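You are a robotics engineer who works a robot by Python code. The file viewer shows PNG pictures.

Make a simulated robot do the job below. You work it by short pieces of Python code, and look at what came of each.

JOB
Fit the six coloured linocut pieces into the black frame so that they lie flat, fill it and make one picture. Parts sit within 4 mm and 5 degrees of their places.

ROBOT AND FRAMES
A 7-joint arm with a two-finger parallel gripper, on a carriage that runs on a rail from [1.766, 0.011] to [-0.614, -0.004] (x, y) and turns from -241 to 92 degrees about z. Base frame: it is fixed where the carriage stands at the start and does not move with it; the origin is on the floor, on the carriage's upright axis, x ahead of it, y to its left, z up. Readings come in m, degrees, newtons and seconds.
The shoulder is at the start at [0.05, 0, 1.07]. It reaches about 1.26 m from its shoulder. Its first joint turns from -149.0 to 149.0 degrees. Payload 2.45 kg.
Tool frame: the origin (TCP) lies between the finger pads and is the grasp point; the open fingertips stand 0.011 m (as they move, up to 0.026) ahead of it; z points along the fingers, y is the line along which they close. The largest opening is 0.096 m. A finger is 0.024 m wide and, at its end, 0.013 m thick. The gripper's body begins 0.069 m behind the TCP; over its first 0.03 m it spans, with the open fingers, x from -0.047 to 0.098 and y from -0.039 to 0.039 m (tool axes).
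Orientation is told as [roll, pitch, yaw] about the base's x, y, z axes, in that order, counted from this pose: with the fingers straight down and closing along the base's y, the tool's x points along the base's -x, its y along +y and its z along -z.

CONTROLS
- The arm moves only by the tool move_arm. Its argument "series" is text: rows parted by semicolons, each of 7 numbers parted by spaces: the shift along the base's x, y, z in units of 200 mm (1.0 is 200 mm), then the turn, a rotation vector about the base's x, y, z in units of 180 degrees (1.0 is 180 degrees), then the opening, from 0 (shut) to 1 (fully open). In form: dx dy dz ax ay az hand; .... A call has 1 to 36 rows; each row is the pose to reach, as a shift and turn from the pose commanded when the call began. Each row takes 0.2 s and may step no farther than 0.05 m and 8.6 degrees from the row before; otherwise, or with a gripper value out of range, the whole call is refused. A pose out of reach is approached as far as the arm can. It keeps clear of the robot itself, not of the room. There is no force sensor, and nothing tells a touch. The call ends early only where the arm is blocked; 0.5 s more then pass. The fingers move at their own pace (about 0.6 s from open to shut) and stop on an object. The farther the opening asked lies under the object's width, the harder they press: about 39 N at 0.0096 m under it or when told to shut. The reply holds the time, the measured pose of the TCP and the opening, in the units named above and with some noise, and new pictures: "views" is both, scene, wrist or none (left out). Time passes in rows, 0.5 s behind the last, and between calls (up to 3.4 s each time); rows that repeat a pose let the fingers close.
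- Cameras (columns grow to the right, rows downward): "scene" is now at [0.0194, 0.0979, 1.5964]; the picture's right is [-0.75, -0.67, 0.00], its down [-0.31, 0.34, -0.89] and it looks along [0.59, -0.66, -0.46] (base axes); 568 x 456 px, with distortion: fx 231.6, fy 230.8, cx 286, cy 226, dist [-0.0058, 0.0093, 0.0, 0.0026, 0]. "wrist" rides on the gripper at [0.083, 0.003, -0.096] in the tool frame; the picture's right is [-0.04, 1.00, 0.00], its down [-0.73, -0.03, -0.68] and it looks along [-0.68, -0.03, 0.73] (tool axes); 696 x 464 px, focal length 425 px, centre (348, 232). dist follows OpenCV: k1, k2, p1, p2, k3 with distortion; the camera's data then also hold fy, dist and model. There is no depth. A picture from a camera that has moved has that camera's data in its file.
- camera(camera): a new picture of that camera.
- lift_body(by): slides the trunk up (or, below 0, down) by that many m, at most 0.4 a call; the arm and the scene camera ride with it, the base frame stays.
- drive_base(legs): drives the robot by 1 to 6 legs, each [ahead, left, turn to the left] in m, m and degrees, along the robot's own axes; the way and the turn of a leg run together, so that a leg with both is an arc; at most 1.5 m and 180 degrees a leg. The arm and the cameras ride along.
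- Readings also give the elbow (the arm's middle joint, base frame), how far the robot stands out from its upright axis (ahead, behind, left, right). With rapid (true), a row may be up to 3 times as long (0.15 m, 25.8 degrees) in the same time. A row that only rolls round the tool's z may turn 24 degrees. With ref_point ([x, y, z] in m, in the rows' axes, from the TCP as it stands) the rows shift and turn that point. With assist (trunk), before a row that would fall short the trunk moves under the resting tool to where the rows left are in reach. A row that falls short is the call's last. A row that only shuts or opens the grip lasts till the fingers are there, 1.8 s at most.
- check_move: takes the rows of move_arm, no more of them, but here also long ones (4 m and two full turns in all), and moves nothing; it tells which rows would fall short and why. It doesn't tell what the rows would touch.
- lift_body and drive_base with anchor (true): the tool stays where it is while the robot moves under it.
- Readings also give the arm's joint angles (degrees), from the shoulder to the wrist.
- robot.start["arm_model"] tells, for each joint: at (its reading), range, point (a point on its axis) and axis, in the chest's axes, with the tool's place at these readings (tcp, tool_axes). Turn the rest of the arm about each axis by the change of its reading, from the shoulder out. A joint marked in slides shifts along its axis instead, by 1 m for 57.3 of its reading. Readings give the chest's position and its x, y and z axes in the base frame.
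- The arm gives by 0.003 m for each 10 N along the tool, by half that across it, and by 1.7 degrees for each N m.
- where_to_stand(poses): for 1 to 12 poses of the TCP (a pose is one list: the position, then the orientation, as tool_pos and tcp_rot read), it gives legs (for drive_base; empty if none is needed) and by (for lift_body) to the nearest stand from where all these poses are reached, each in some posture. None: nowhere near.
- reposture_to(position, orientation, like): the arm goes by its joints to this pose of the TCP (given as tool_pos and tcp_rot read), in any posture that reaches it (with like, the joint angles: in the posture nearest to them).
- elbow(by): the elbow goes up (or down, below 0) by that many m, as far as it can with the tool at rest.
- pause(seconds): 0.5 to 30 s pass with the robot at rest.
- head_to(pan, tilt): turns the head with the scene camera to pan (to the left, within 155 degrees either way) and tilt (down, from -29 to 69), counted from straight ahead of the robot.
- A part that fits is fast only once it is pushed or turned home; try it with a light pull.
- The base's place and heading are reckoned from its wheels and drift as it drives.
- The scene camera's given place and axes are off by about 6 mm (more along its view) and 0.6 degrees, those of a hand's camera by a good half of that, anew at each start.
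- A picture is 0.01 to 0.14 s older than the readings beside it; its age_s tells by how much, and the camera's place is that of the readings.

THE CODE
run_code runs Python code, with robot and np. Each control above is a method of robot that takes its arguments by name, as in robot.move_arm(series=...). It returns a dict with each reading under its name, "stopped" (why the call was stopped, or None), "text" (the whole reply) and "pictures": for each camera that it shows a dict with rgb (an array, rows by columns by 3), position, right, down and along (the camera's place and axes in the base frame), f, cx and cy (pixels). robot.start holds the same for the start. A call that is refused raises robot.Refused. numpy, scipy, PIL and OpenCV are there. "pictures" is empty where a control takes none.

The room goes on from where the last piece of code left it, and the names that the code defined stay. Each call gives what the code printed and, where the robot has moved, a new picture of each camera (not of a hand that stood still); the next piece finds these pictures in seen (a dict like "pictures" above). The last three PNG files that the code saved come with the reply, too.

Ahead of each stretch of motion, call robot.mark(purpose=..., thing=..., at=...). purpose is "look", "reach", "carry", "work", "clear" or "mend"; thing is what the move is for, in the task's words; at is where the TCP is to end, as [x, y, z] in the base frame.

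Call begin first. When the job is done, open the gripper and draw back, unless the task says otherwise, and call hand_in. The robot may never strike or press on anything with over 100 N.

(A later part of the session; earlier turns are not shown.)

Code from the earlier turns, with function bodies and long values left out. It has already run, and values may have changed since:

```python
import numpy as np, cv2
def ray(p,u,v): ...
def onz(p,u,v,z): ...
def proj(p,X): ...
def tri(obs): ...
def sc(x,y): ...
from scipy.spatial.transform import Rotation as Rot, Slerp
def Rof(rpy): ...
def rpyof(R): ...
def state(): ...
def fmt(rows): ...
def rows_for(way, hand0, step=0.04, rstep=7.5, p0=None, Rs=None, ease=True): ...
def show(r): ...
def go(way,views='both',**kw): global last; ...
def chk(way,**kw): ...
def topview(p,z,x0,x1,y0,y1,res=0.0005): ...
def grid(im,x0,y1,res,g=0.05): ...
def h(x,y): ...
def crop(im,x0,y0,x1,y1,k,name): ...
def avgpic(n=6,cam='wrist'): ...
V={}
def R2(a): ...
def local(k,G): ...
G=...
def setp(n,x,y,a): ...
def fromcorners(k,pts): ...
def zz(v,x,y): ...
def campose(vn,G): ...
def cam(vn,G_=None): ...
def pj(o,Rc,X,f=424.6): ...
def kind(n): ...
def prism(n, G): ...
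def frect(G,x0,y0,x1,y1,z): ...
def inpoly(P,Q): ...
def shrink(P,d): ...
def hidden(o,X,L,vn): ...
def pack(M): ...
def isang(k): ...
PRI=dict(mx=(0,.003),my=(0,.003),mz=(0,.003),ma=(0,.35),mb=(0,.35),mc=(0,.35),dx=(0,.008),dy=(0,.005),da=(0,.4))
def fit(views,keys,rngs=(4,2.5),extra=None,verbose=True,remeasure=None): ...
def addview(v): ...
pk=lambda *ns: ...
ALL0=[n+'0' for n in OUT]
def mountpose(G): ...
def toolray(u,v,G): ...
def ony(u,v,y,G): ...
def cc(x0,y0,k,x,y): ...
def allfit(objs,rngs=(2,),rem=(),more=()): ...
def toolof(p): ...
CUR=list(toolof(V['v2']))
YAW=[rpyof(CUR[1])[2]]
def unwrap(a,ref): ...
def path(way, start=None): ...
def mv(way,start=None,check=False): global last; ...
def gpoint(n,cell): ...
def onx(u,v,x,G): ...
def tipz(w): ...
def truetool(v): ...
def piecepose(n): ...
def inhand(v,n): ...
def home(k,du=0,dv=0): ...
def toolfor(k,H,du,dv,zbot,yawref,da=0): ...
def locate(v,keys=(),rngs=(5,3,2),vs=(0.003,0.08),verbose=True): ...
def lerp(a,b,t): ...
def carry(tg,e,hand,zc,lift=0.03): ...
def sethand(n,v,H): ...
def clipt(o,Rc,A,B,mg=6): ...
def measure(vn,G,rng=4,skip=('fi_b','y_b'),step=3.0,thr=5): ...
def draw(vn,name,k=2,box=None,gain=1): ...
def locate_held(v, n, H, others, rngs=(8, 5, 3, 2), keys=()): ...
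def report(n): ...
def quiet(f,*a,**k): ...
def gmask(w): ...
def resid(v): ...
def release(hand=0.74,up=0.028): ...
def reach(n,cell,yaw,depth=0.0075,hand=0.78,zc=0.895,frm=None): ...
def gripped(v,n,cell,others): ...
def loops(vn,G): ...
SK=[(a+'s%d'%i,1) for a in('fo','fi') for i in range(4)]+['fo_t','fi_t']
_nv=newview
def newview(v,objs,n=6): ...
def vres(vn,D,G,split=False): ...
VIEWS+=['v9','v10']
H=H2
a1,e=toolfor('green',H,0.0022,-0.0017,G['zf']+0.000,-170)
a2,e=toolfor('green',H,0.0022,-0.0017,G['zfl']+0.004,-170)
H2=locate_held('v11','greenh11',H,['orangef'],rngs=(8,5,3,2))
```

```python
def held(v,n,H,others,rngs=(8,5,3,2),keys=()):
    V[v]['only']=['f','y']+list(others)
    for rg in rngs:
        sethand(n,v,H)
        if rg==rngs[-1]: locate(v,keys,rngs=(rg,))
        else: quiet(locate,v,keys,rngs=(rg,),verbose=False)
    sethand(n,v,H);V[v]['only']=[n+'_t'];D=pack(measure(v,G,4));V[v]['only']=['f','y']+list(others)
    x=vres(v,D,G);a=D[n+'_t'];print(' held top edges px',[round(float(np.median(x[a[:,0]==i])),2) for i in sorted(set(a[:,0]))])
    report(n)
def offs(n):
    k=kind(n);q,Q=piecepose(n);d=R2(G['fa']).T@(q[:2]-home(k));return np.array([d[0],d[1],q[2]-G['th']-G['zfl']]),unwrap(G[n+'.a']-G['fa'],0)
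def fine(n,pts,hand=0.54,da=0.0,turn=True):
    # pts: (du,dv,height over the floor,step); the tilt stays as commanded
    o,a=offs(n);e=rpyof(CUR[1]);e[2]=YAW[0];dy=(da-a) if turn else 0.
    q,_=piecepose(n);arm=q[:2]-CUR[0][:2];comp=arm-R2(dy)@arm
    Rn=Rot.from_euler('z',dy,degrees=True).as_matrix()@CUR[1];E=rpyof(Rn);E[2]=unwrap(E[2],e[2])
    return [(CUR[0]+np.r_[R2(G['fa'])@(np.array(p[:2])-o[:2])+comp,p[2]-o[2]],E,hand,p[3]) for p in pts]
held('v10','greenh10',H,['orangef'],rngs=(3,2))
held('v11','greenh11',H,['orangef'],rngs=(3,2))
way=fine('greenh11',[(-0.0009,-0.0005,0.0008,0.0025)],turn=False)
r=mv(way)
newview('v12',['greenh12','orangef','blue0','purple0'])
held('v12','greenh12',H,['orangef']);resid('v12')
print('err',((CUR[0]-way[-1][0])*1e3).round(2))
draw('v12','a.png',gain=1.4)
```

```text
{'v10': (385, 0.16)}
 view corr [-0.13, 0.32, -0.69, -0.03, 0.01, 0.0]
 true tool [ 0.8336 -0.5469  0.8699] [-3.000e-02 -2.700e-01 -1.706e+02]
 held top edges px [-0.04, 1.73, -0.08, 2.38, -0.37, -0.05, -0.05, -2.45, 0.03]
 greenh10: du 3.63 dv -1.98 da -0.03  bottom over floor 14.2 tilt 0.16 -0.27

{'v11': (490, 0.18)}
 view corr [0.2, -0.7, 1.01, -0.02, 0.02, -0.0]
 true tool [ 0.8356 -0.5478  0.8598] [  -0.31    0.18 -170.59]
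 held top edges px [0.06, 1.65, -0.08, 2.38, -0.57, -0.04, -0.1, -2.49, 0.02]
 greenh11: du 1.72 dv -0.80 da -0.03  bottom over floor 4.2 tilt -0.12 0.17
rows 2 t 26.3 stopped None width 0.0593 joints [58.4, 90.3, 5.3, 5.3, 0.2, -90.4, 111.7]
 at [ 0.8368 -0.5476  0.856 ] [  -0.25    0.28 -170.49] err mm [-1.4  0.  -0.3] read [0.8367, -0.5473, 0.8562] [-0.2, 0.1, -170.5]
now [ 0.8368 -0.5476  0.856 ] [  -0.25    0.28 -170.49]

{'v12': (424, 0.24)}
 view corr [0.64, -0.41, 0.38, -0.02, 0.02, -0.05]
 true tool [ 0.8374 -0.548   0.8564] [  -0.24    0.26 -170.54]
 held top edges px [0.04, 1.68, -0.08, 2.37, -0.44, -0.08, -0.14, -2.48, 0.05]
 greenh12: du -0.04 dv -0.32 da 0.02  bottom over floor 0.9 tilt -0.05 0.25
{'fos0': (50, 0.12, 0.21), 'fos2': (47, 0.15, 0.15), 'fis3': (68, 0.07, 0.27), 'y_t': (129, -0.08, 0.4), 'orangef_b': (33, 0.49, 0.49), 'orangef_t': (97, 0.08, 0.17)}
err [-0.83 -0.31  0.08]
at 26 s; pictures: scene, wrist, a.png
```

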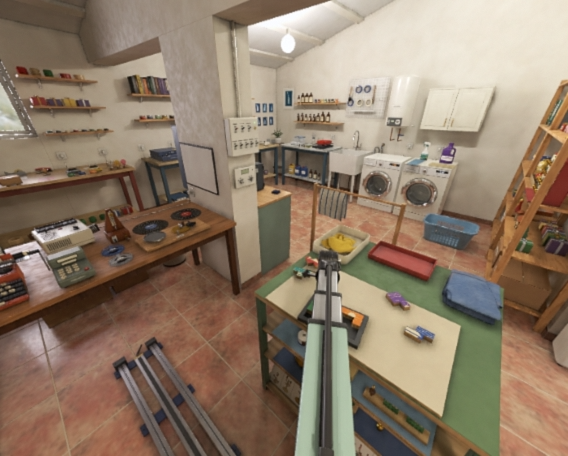

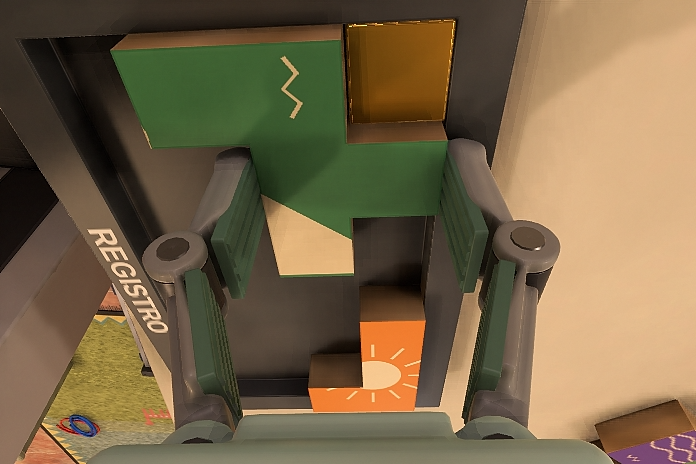

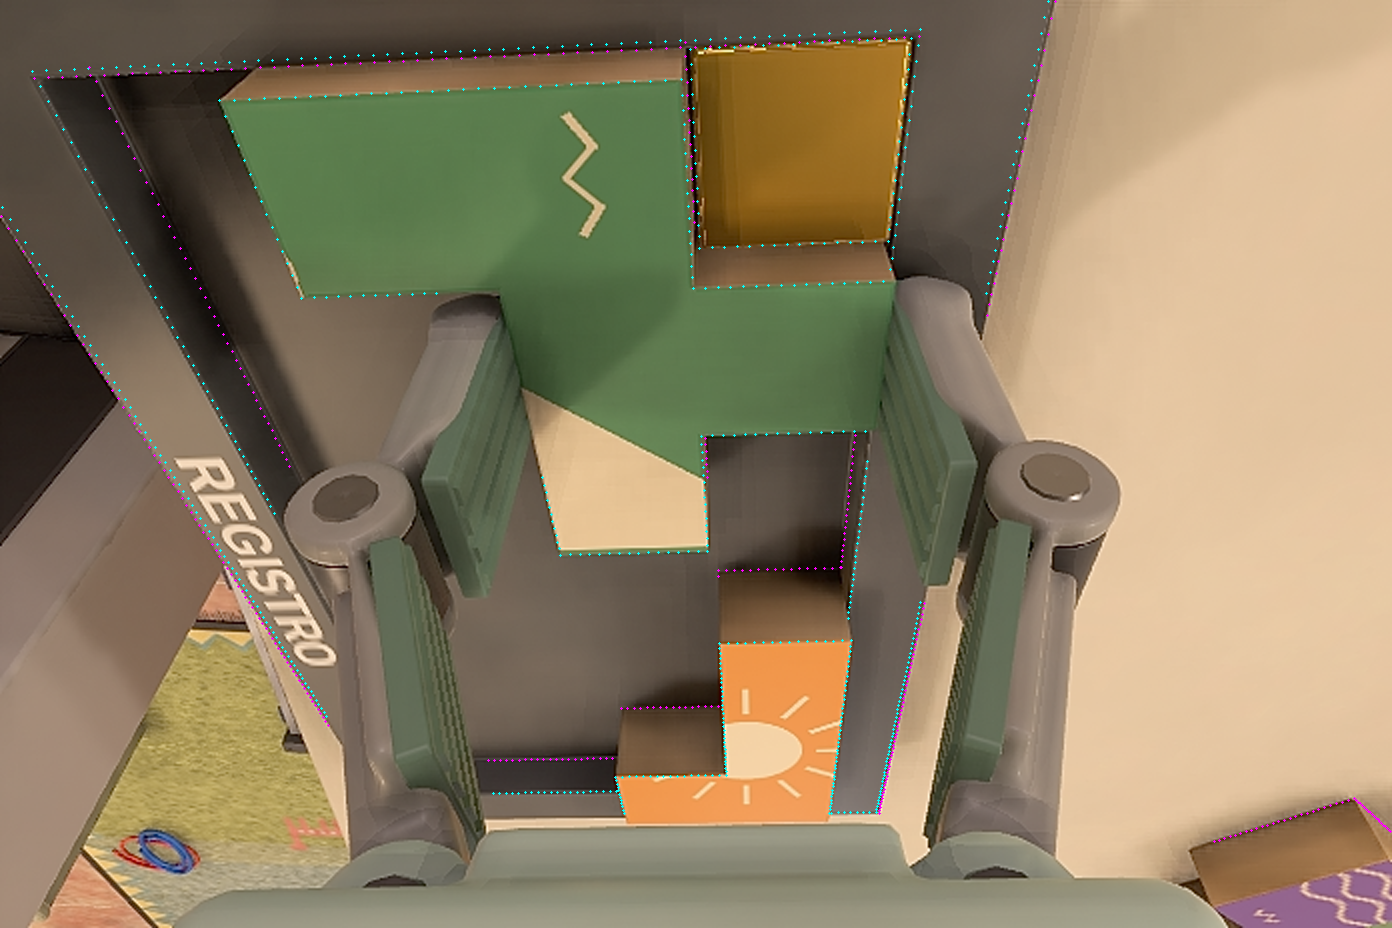

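```python
setp('greenf',G['greenh12.x'],G['greenh12.y'],G['greenh12.a'])
w1=release()
robot.mark(purpose='clear',thing='green linocut piece',at=list(w1[-1][0]))
r=mv(w1)
newview('v13',['greenf','orangef','blue0','purple0'])
V['v13']['only']=['f','y','orangef','greenf']
locate('v13',pk('greenf'),rngs=(8,5,3,2));report('greenf');resid('v13')
draw('v13','b.png',gain=1.4)
o,a=offs('greenf')
if abs(o[:2]).max()<0.0012:
    yaw=unwrap(G['purple0.a']+90,-217)
    tg,way=reach('purple0',(6.0,1.2),yaw,zc=0.893);way.append((tg,yaw,0.54,0.01))
    robot.mark(purpose='reach',thing='purple linocut piece',at=list(tg))
    r=mv(way)
    setp('purple01',G['purple0.x'],G['purple0.y'],G['purple0.a'])
    newview('v14',['purple01','blue0','orangef','greenf'])
    H=gripped('v14','purple01',(6.0,1.2),[])
    draw('v14','a.png',gain=1.2)
```

```text
rows 3 t 27.9 stopped None width 0.0704 joints [58.3, 92.6, 5.3, 5.3, 0.1, -92.8, 111.7]
 at [ 0.8384 -0.5473  0.8823] [  -0.32    0.24 -170.6 ] err mm [ 1.   0.7 -2.1] read [0.8373, -0.5475, 0.8828] [-0.2, 0.1, -170.5]
now [ 0.8384 -0.5473  0.8823] [  -0.32    0.24 -170.6 ]
greenf.x 843.1(0.1); greenf.y -532.0(0.1); greenf.a -170.38(0.06)
{'v13': (773, 0.21)}
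 view corr [-0.11, -0.73, 0.72, -0.07, 0.06, 0.01]
 true tool [ 0.8382 -0.5481  0.8831] [-2.6000e-01  1.7000e-01 -1.7059e+02]
 greenf: du -0.20 dv -0.06 da 0.01  bottom over floor 0.0 
{'fos0': (31, -0.25, 0.26), 'fos1': (63, 0.06, 0.21), 'fos2': (53, -0.06, 0.13), 'fis3': (46, 0.04, 0.16), 'y_t': (80, -0.66, 0.77), 'greenf_b': (34, 0.1, 0.14), 'greenf_t': (306, 0.03, 0.23), 'orangef_b': (33, 0.52, 0.61), 'orangef_t': (127, 0.05, 0.14)}
rows 13 t 31.4 stopped None width 0.0589 joints [81.6, 89.8, 10.1, 10.1, 0.0, -90.0, 134.9]
 at [ 0.6158 -0.8016  0.8494] [-3.1000e-01 -1.4000e-01  1.4299e+02] err mm [-1.   0.8  1.7] read [0.615, -0.8017, 0.8501] [-0.2, -0.1, 143.0]
now [ 0.6158 -0.8016  0.8494] [-3.1000e-01 -1.4000e-01  1.4299e+02]
 view corr [0.11, 0.08, 0.79, -0.01, 0.01, -0.0]
 true tool [ 0.6159 -0.8015  0.8502] [-3.0000e-01 -1.4000e-01  1.4299e+02]
purple01.x 612.7(0.3); purple01.y -802.5(0.3); purple01.a 52.88(0.09)
{'v14': (357, 0.19)}
 view corr [1.81, -0.99, 0.81, -0.06, -0.03, -0.02]
 true tool [ 0.6177 -0.8026  0.8501] [-2.8000e-01 -8.0000e-02  1.4298e+02]
{'purple01_b': (63, 0.43, 0.56), 'purple01_t': (192, -0.01, 0.17), 'blue0_b': (60, -0.0, 0.14), 'blue0_t': (42, 0.06, 0.14)}
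in hand [-4.   2.9 17.5] [8.000e-02 2.800e-01 9.009e+01] grip depth 5.0
at 31 s; pictures: scene, wrist, b.png, a.png
```

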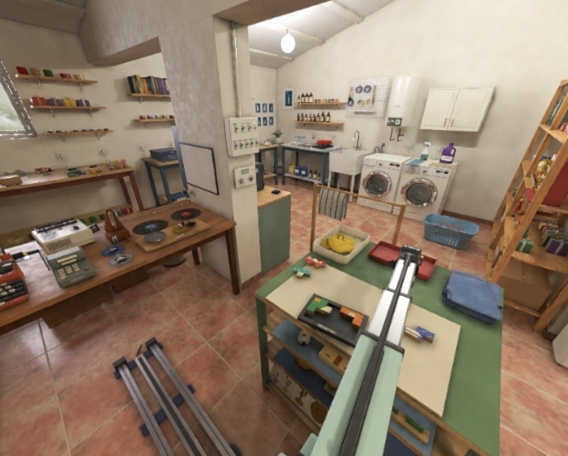

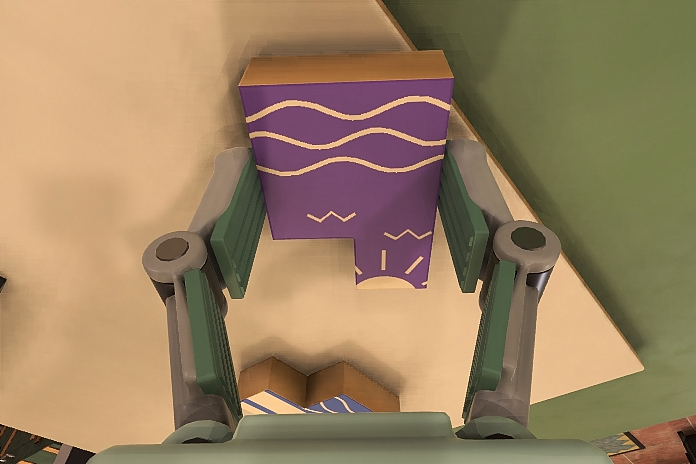

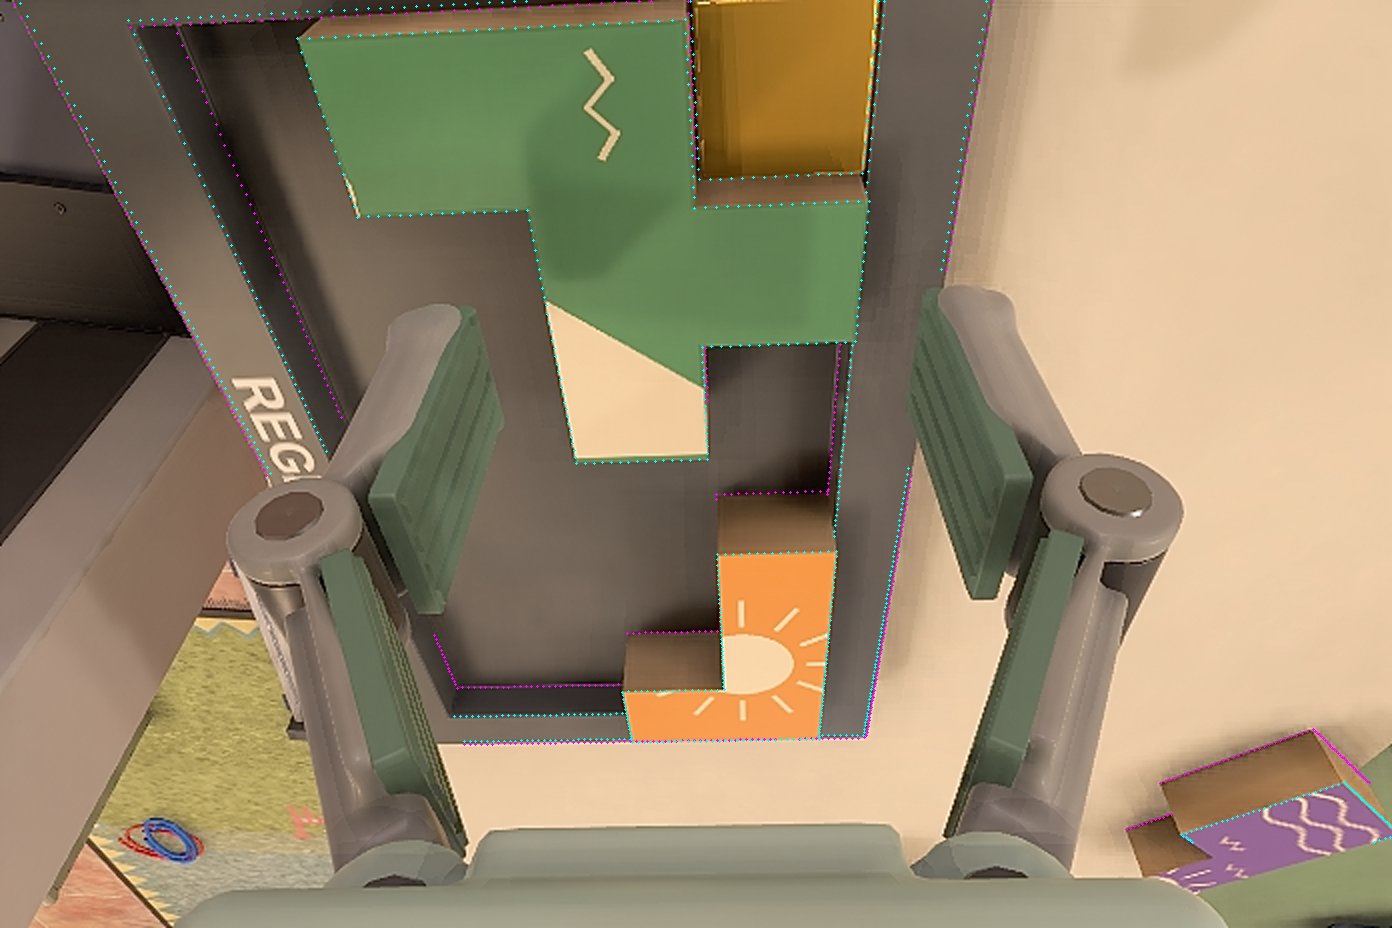

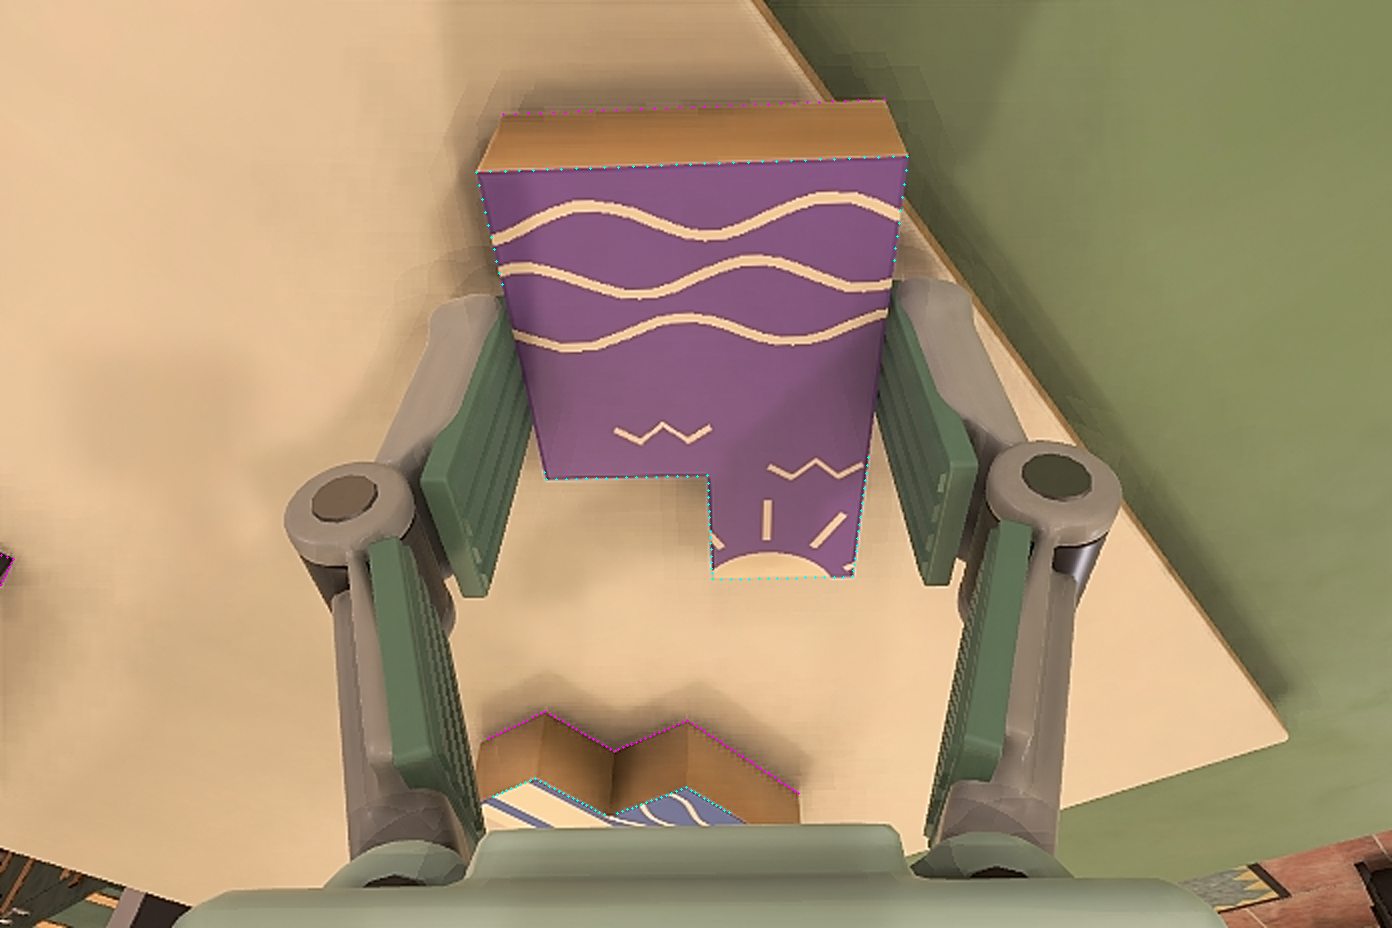

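```python
def carry(tg,e,H,hand=0.54,zb=0.860,zs=0.8475):
    p0=CUR[0].copy();E=np.array(e,float);e0=rpyof(CUR[1]);e0[2]=YAW[0];off=G['th']+H[0][2]
    b=lerp(p0,tg,0.1);b[2]=zb+off;c=lerp(p0,tg,0.95);c[2]=zb+off-0.003;d=np.array(tg);d[2]=max(zs+off,tg[2]+0.003)
    return [(p0+[0,0,0.008],e0,hand,0.02),(p0+[0,0,0.03],e0,hand,0.03),(b,lerp(e0,E,0.1),hand,0.04),(c,lerp(e0,E,0.96),hand,0.04),(d,E,hand,0.011),(tg,E,hand,0.0045)]
tg,e=toolfor('purple',H,-0.003,-0.003,G['zf']+0.004,-80);print(tg,e)
way=carry(tg,e,H)
robot.mark(purpose='carry',thing='purple linocut piece',at=list(toolfor('purple',H,0,0,G['zfl'],-80)[0]))
r=mv(way)
newview('v15',['purpleh15','orangef','greenf'])
H2=locate_held('v15','purpleh15',H,['orangef','greenf'],rngs=(10,8,5,3,2));resid('v15')
print('err',((CUR[0]-way[-1][0])*1e3).round(2))
draw('v15','a.png',gain=1.4)
```

```text
[ 0.69957882 -0.51269577  0.87349784] [ -0.27788379  -0.0822283  -80.29786274]
rows 24 t 36.6 stopped None width 0.0589 joints [68.7, 92.0, 2.6, 2.6, -0.1, -92.0, 11.0]
 at [ 0.7    -0.5122  0.8717] [ -0.13   0.13 -80.31] err mm [ 0.4  0.5 -1.8] read [0.6992, -0.5121, 0.8717] [-0.1, 0.1, -80.2]
now [ 0.7    -0.5122  0.8717] [ -0.13   0.13 -80.31]

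{'v15': (410, 0.21)}
 view corr [-0.87, -1.0, -0.05, -0.13, -0.0, 0.07]
 true tool [ 0.6992 -0.5134  0.8719] [ -0.14   0.   -80.24]
 slip mm [ 0.04 -0.01 -0.14] [-0.04  0.06  0.02]
 purpleh15: du -2.53 dv -2.48 da 0.03  bottom over floor 13.8 tilt -0.04 0.20
{'fos1': (33, -0.14, 0.14), 'fos2': (58, 0.24, 0.24), 'fis0': (39, -0.1, 0.22), 'y_t': (5, -0.3, 0.3), 'orangef_b': (3, -1.11, 1.11), 'orangef_t': (106, 0.03, 0.13), 'greenf_b': (58, 0.69, 0.69), 'greenf_t': (108, 0.15, 0.21)}
err [-0.4  -0.66 -1.64]
at 37 s; pictures: scene, wrist, a.png
```

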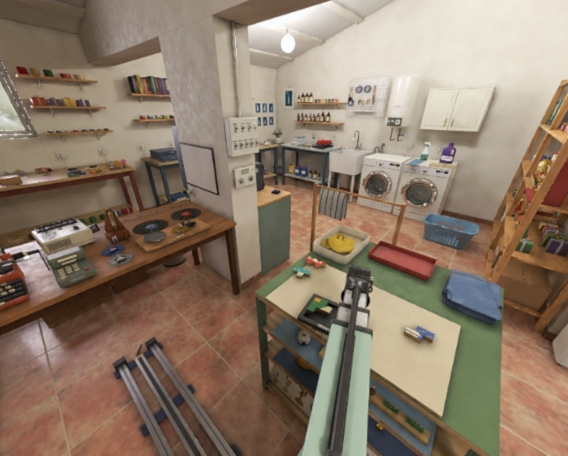

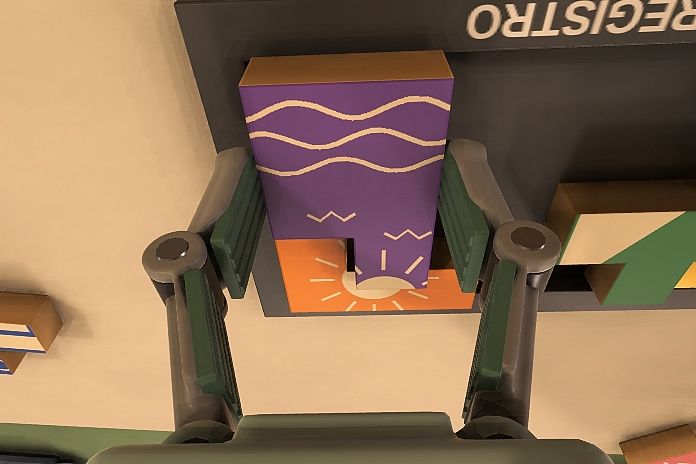

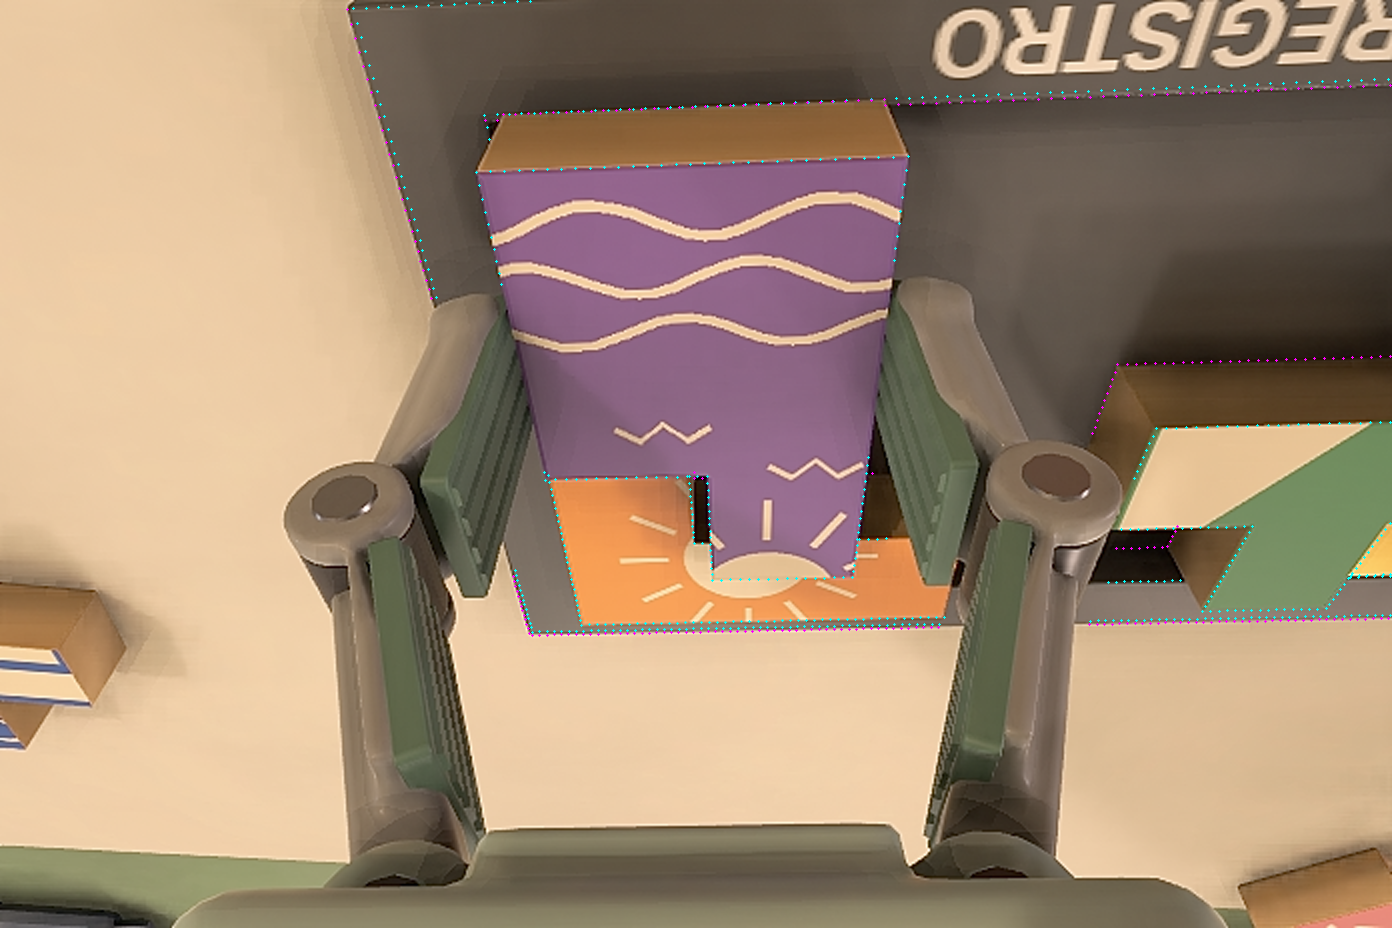

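```python
H=H2;rim=G['zf']-G['zfl']
way=fine('purpleh15',[(-0.0018,0.0007,rim+0.0017,0.002)],turn=False)
r=mv(way)
newview('v16',['purpleh16','orangef','greenf'])
held('v16','purpleh16',H,['orangef','greenf']);resid('v16')
print('err',((CUR[0]-way[-1][0])*1e3).round(2))
draw('v16','a.png',gain=1.8,k=4,box=(200,20,520,120))
```

```text
rows 2 t 37.5 stopped None width 0.0589 joints [68.8, 91.9, 2.7, 2.7, -0.1, -92.0, 10.9]
 at [ 0.6994 -0.5153  0.8716] [ -0.15  -0.   -80.25] err mm [0.4 1.3 0.6] read [0.6993, -0.5148, 0.8722] [-0.1, 0.1, -80.2]
now [ 0.6994 -0.5153  0.8716] [ -0.15  -0.   -80.25]

{'v16': (438, 0.18)}
 view corr [-0.65, -0.78, -0.52, -0.08, -0.05, 0.03]
 true tool [ 0.6989 -0.5162  0.8712] [ -0.12  -0.09 -80.21]
 held top edges px [-0.03, -0.06, 0.2, -0.08, -0.09, -0.06]
 purpleh16: du -1.81 dv 0.29 da 0.07  bottom over floor 13.1 tilt 0.05 0.22
{'fos1': (34, -0.13, 0.13), 'fos2': (59, 0.19, 0.19), 'fis0': (70, -0.02, 0.15), 'y_t': (3, -0.16, 0.16), 'orangef_b': (1, -1.83, 1.83), 'orangef_t': (106, -0.04, 0.12), 'greenf_b': (60, 0.69, 0.69), 'greenf_t': (105, 0.15, 0.2)}
err [-0.07  0.43  0.15]
at 37 s; pictures: scene, wrist, a.png
```

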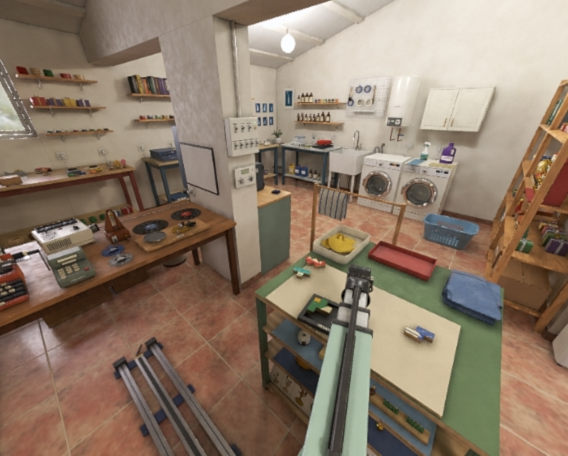

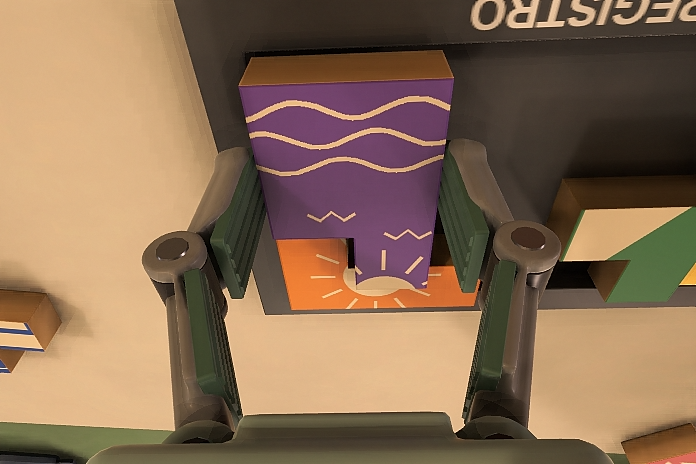

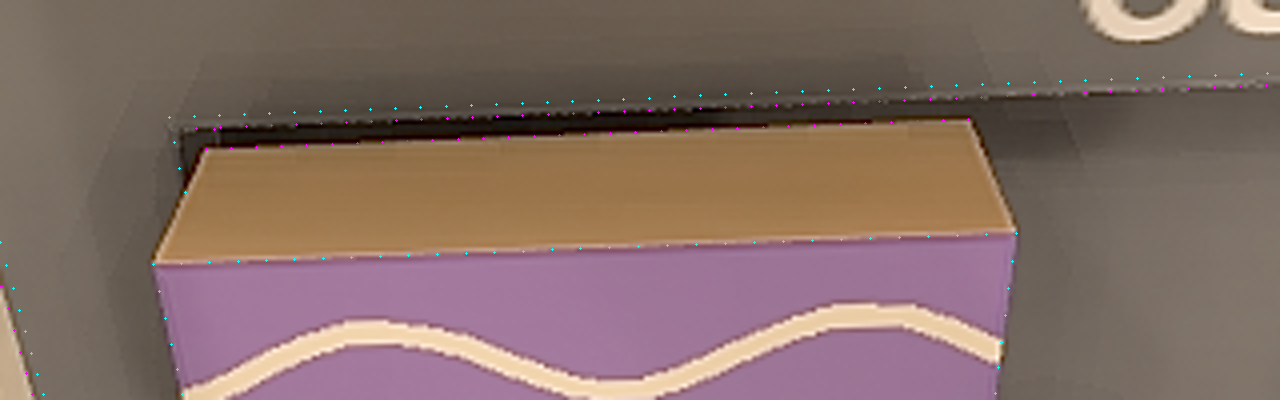

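```python
way=fine('purpleh16',[(-0.0018,0.0004,rim-0.004,0.003),(-0.0012,0.0003,0.003,0.004),(0.0007,0.0002,0.0006,0.002)],turn=False)
r=mv(way)
newview('v17',['purpleh17','orangef','greenf'])
held('v17','purpleh17',H,['orangef','greenf']);resid('v17')
print('err',((CUR[0]-way[-1][0])*1e3).round(2))
draw('v17','a.png',gain=1.4)
```

```text
rows 6 t 39.1 stopped None width 0.0589 joints [69.1, 90.6, 2.7, 2.7, -0.1, -90.5, 10.6]
 at [ 0.6963 -0.5154  0.8574] [ -0.22  -0.17 -80.26] err mm [-0.1  1.1 -1.3] read [0.6958, -0.5159, 0.8583] [-0.1, 0.0, -80.2]
now [ 0.6963 -0.5154  0.8574] [ -0.22  -0.17 -80.26]

{'v17': (485, 0.18)}
 view corr [-0.25, -1.1, 0.7, -0.03, -0.1, 0.01]
 true tool [ 0.6963 -0.5165  0.8581] [ -0.13  -0.22 -80.25]
 held top edges px [-0.04, -0.07, -2.28, -1.79, 0.04, -0.13]
 purpleh17: du 0.86 dv 0.23 da 0.02  bottom over floor 0.0 tilt 0.18 0.21
{'fos1': (35, 0.02, 0.16), 'fos2': (58, 0.24, 0.24), 'fis0': (70, -0.08, 0.2), 'orangef_b': (9, -0.12, 0.53), 'orangef_t': (165, 0.03, 0.12), 'greenf_b': (52, 0.75, 0.75), 'greenf_t': (96, 0.05, 0.16)}
err [-0.15 -0.01 -0.57]
at 39 s; pictures: scene, wrist, a.png
```

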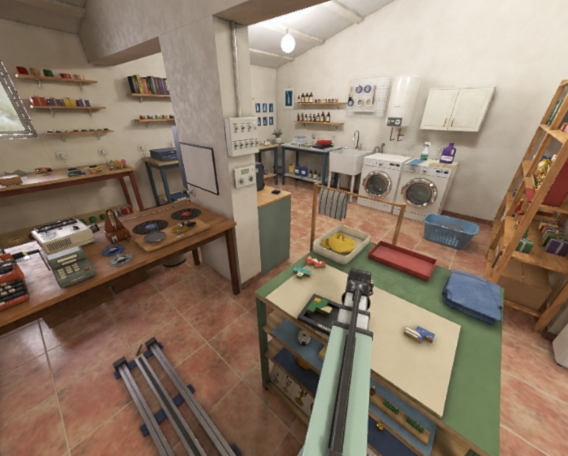

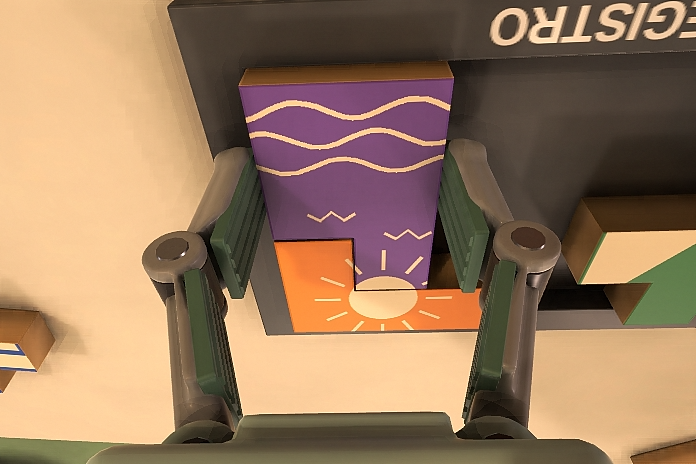

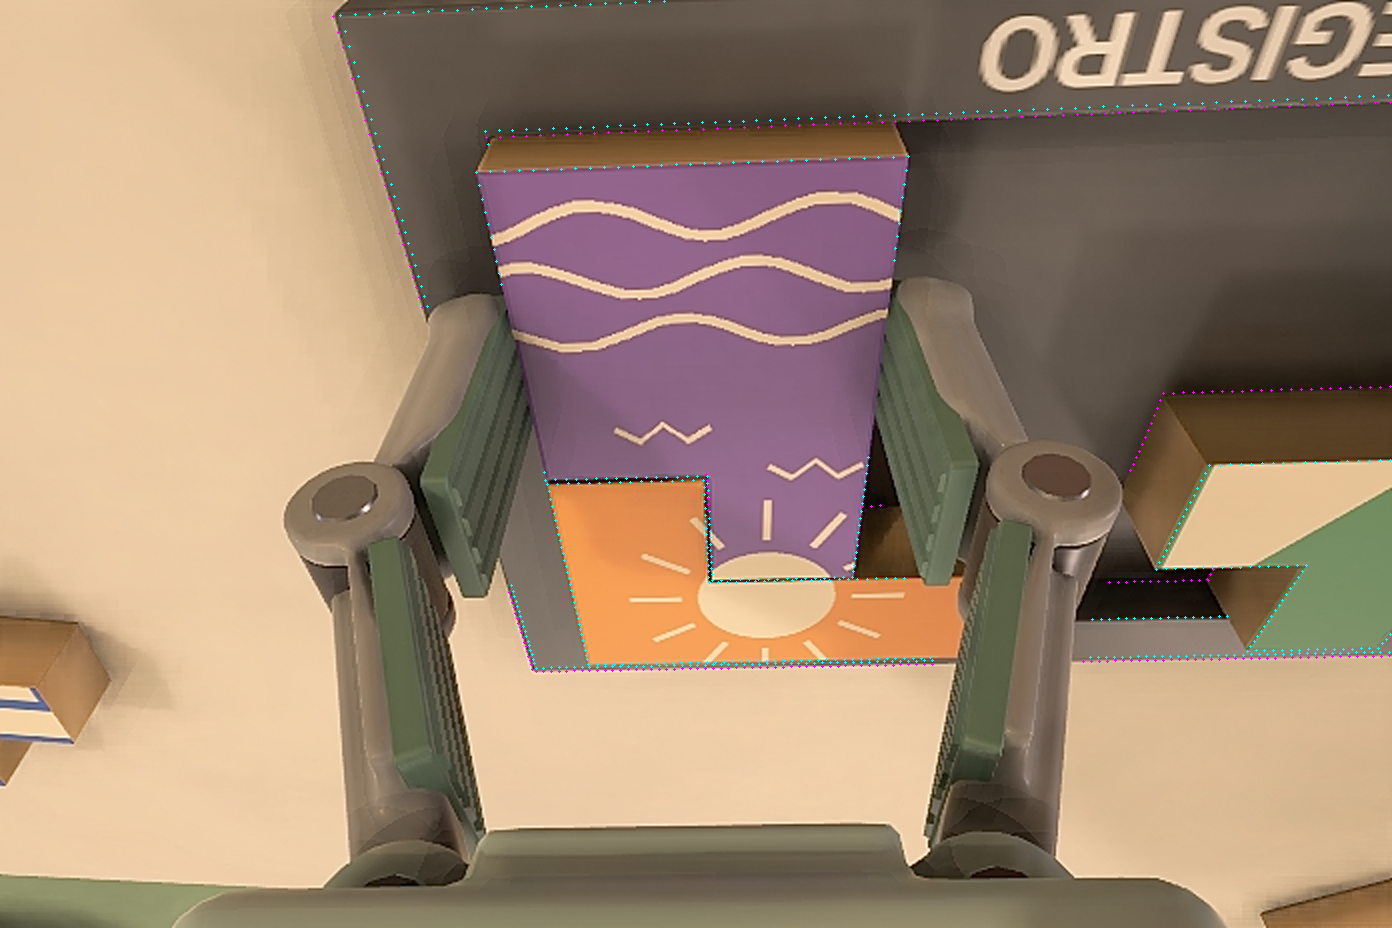

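```python
setp('purplef',G['purpleh17.x'],G['purpleh17.y'],G['purpleh17.a'])
w1=release()
robot.mark(purpose='clear',thing='purple linocut piece',at=list(w1[-1][0]))
r=mv(w1)
newview('v18',['greenf','orangef','purplef','blue0'])
V['v18']['only']=['f','orangef','greenf','purplef']
locate('v18',pk('purplef'),rngs=(8,5,3,2));report('purplef');resid('v18')
print('err',((CUR[0]-w1[-1][0])*1e3).round(2))
draw('v18','b.png',gain=1.4)
for z in (0.805,0.85,0.88):
    print(z,[onz(cam('v2'),*h(*q),z)[:2].round(3) for q in [(335,220),(447,500),(445,540)]],[onz(cam('v3'),*q,z)[:2].round(3) for q in [(10,165),(100,260)]])
print(gpoint('red0',(3.43,3.0)))
```

```text
rows 3 t 40.4 stopped None width 0.071 joints [69.1, 93.5, 2.7, 2.7, -0.1, -93.4, 10.6]
 at [ 0.6966 -0.5153  0.8878] [ -0.2   -0.15 -80.3 ] err mm [0.4 1.2 1.7] read [0.695, -0.5141, 0.8864] [-0.1, 0.0, -80.2]
now [ 0.6966 -0.5153  0.8878] [ -0.2   -0.15 -80.3 ]
purplef.x 700.0(0.1); purplef.y -519.1(0.1); purplef.a -170.44(0.09)
{'v18': (730, 0.24)}
 view corr [-0.46, -0.18, -1.01, 0.04, -0.03, 0.0]
 true tool [ 0.6962 -0.5155  0.8868] [ -0.16  -0.12 -80.29]
 purplef: du 0.56 dv -0.64 da -0.04  bottom over floor 0.0 
{'fos1': (50, -0.21, 0.21), 'fos2': (50, 0.23, 0.23), 'fis0': (57, -0.3, 0.33), 'greenf_b': (61, 0.59, 0.59), 'greenf_t': (100, 0.18, 0.21), 'orangef_b': (17, 0.64, 0.86), 'orangef_t': (161, 0.04, 0.16), 'purplef_t': (234, 0.19, 0.24)}
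err [-0.04  1.07  0.64]
0.805 [array([ 0.932, -0.904]), array([ 1.125, -0.898]), array([ 1.163, -0.909])] [array([ 0.932, -0.902]), array([ 0.997, -0.893])]
0.85 [array([ 0.91 , -0.882]), array([ 1.081, -0.877]), array([ 1.114, -0.886])] [array([ 0.907, -0.856]), array([ 0.954, -0.85 ])]
0.88 [array([ 0.896, -0.867]), array([ 1.051, -0.862]), array([ 1.081, -0.871])] [array([ 0.891, -0.825]), array([ 0.926, -0.82 ])]
[ 1.03628    -0.78868749]
at 40 s; pictures: scene, wrist, b.png
```

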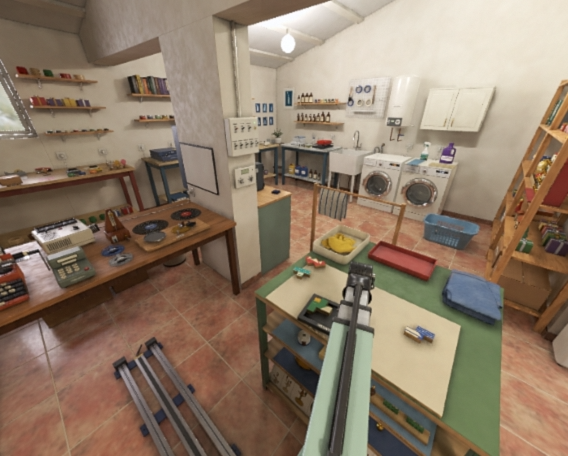

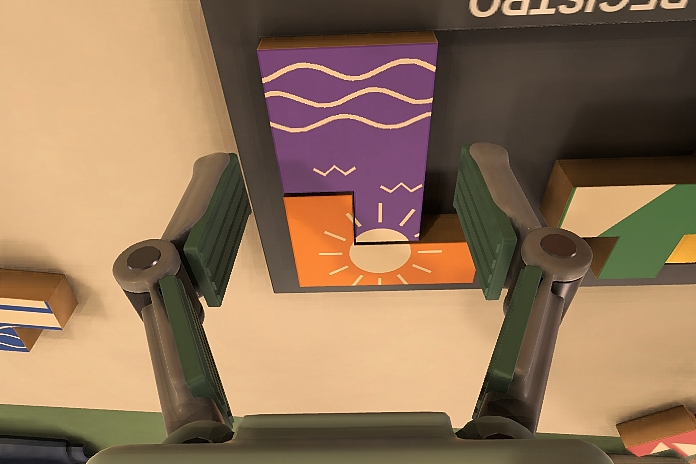

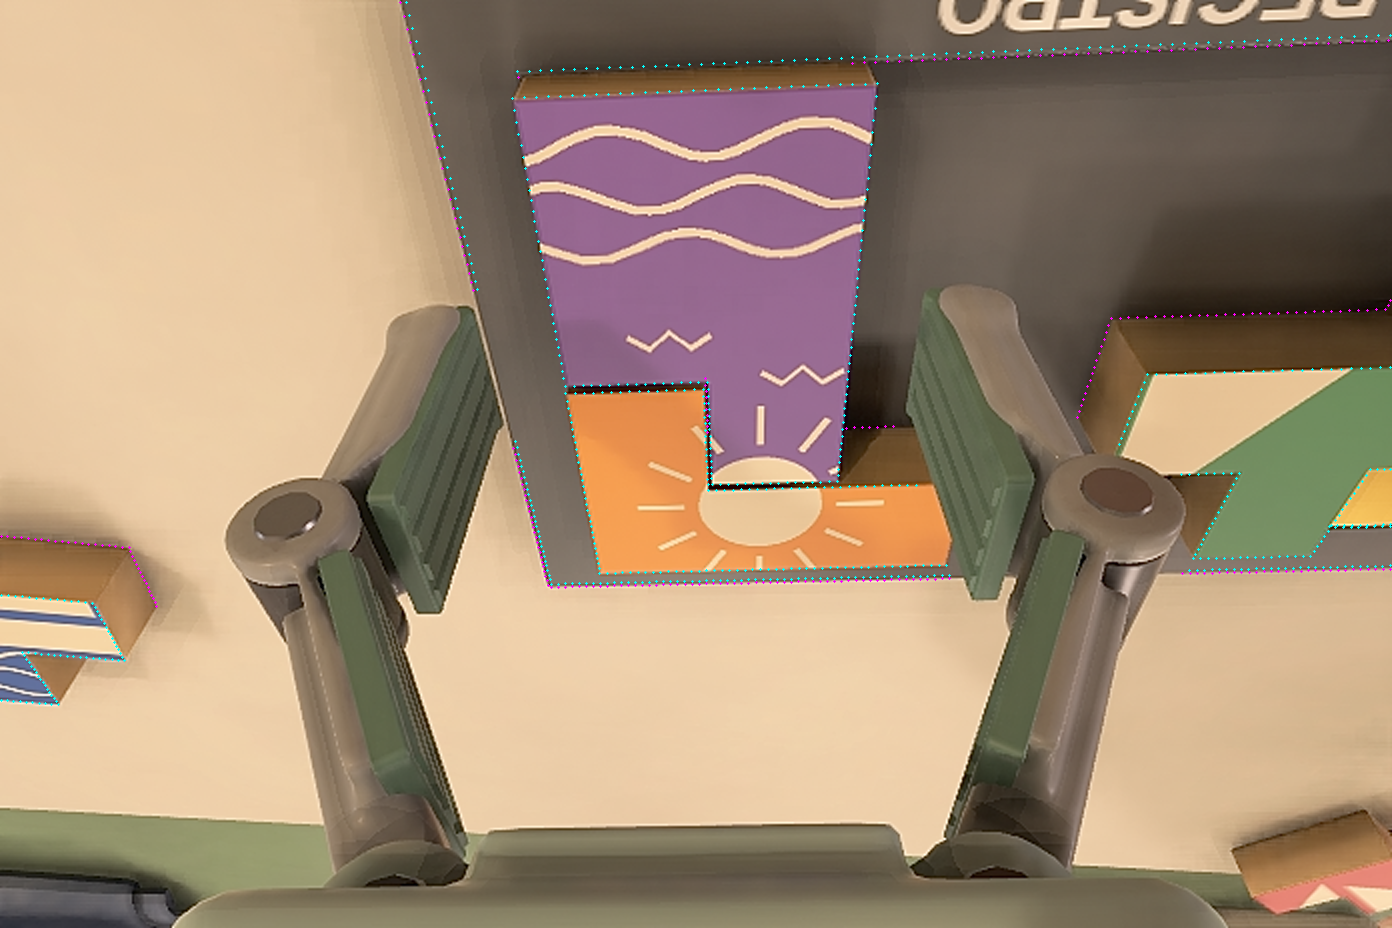

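```python
CUR[0]=w1[-1][0]+0.5*(CUR[0]-w1[-1][0])
yaw=unwrap(G['red0.a']+180,-127)
tg,way=reach('red0',(3.44,3.0),yaw,zc=0.9,depth=0.0082);way.append((tg,yaw,0.54,0.01))
mv(way,check=True)
robot.mark(purpose='reach',thing='red linocut piece',at=list(tg))
r=mv(way)
setp('red01',G['red0.x'],G['red0.y'],G['red0.a'])
newview('v19',['red01','teal0'])
H=gripped('v19','red01',(3.44,3.0),[])
draw('v19','a.png',gain=1.2)
```

```text
15 every row is in reach
rows 15 t 44.7 stopped None width 0.0594 joints [55.6, 89.6, 14.1, 14.1, 0.0, -89.4, 70.8]
 at [ 1.0357 -0.7894  0.8475] [ 5.0000e-02 -4.0000e-02 -1.2693e+02] err mm [-0.7 -1.   0.5] read [1.0356, -0.7897, 0.8461] [0.3, -0.1, -126.8]
now [ 1.0357 -0.7894  0.8475] [ 5.0000e-02 -4.0000e-02 -1.2693e+02]
 view corr [0.13, 0.18, 0.37, 0.03, -0.03, 0.0]
 true tool [ 1.0359 -0.7892  0.8478] [ 6.0000e-02 -0.0000e+00 -1.2693e+02]
red01.x 1048.9(0.2); red01.y -788.1(0.1); red01.a 53.40(0.08)
{'v19': (409, 0.16)}
 view corr [1.53, 0.77, 0.36, 0.02, -0.04, -0.01]
 true tool [ 1.0373 -0.7886  0.8478] [ 7.0000e-02 -0.0000e+00 -1.2694e+02]
{'red01_b': (100, 0.18, 0.28), 'red01_t': (282, -0.04, 0.15), 'teal0_t': (27, -0.01, 0.08)}
in hand [ 7.4  9.  15.1] [-7.0000e-02 -0.0000e+00  1.7967e+02] grip depth 7.4
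at 45 s; pictures: scene, wrist, a.png
```

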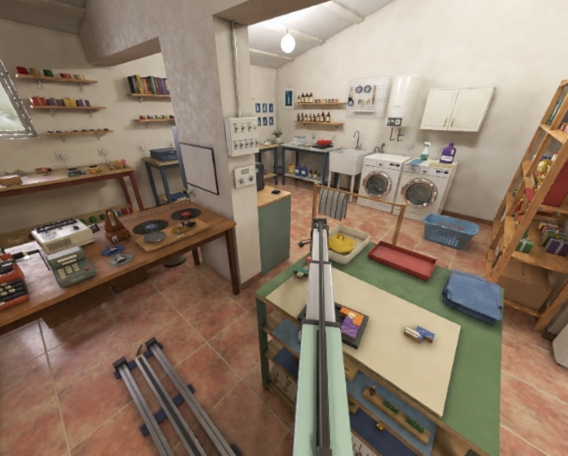

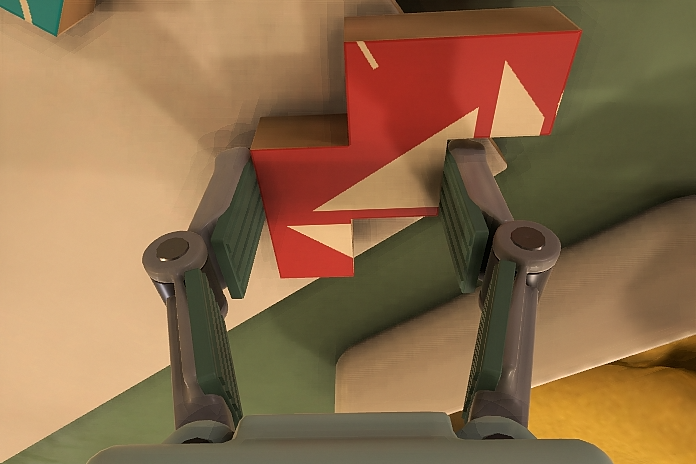

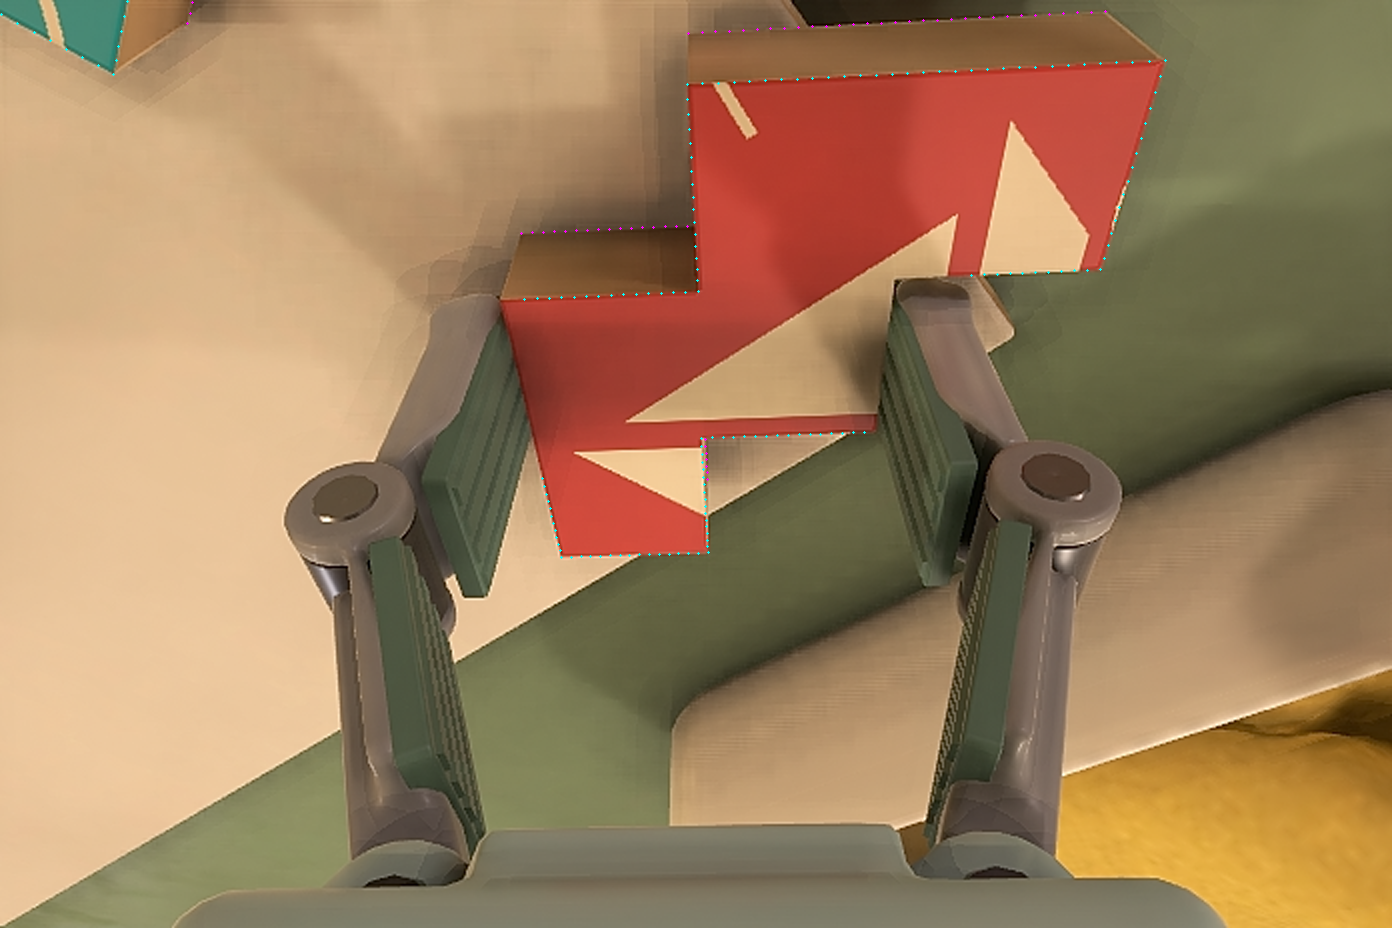

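```python
top=G['zfl']+G['th']
tg,e=toolfor('red',H,0.0002,0.0,top+0.005,10);print(tg,e)
way=carry(tg,e,H,zb=0.864,zs=top+0.009)
robot.mark(purpose='carry',thing='red linocut piece',at=list(toolfor('red',H,0,0,G['zfl'],10)[0]))
r=mv(way)
newview('v20',['redh20','orangef','greenf','purplef','teal0'])
H2=locate_held('v20','redh20',H,['orangef','greenf','purplef'],rngs=(10,8,5,3,2));resid('v20')
print('err',((CUR[0]-way[-1][0])*1e3).round(2))
draw('v20','a.png',gain=1.4)
```

```text
[ 0.78138528 -0.55779454  0.88187255] [ 6.78966315e-02 -7.72110027e-04  9.27656807e+00]
rows 22 t 49.7 stopped None width 0.0594 joints [63.2, 92.6, 4.8, 4.8, -0.1, -92.7, -72.6]
 at [ 0.7806 -0.558   0.8813] [0.03 0.23 8.87] err mm [-0.8 -0.2 -0.6] read [0.78, -0.5577, 0.8812] [0.1, 0.1, 8.9]
now [ 0.7806 -0.558   0.8813] [0.03 0.23 8.87]

{'v20': (439, 0.2)}
 view corr [-0.47, 0.45, 0.29, -0.0, -0.03, -0.01]
 true tool [ 0.7802 -0.5576  0.8816] [0.02 0.2  8.86]
 slip mm [ 0.04 -0.01 -0.07] [-0.04 -0.03  0.08]
 redh20: du 1.37 dv -0.47 da -0.49  bottom over floor 25.8 tilt 0.08 -0.23
{'fos0': (70, 0.02, 0.04), 'fos2': (41, 0.01, 0.04), 'fos3': (51, 0.55, 0.55), 'y_t': (33, -0.19, 0.29), 'orangef_b': (22, -1.02, 1.02), 'orangef_t': (81, -0.02, 0.19), 'greenf_b': (7, 0.57, 0.57), 'greenf_t': (106, -0.18, 0.34), 'purplef_t': (28, -0.14, 0.14)}
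err [-1.21  0.24 -0.27]
at 50 s; pictures: scene, wrist, a.png
```

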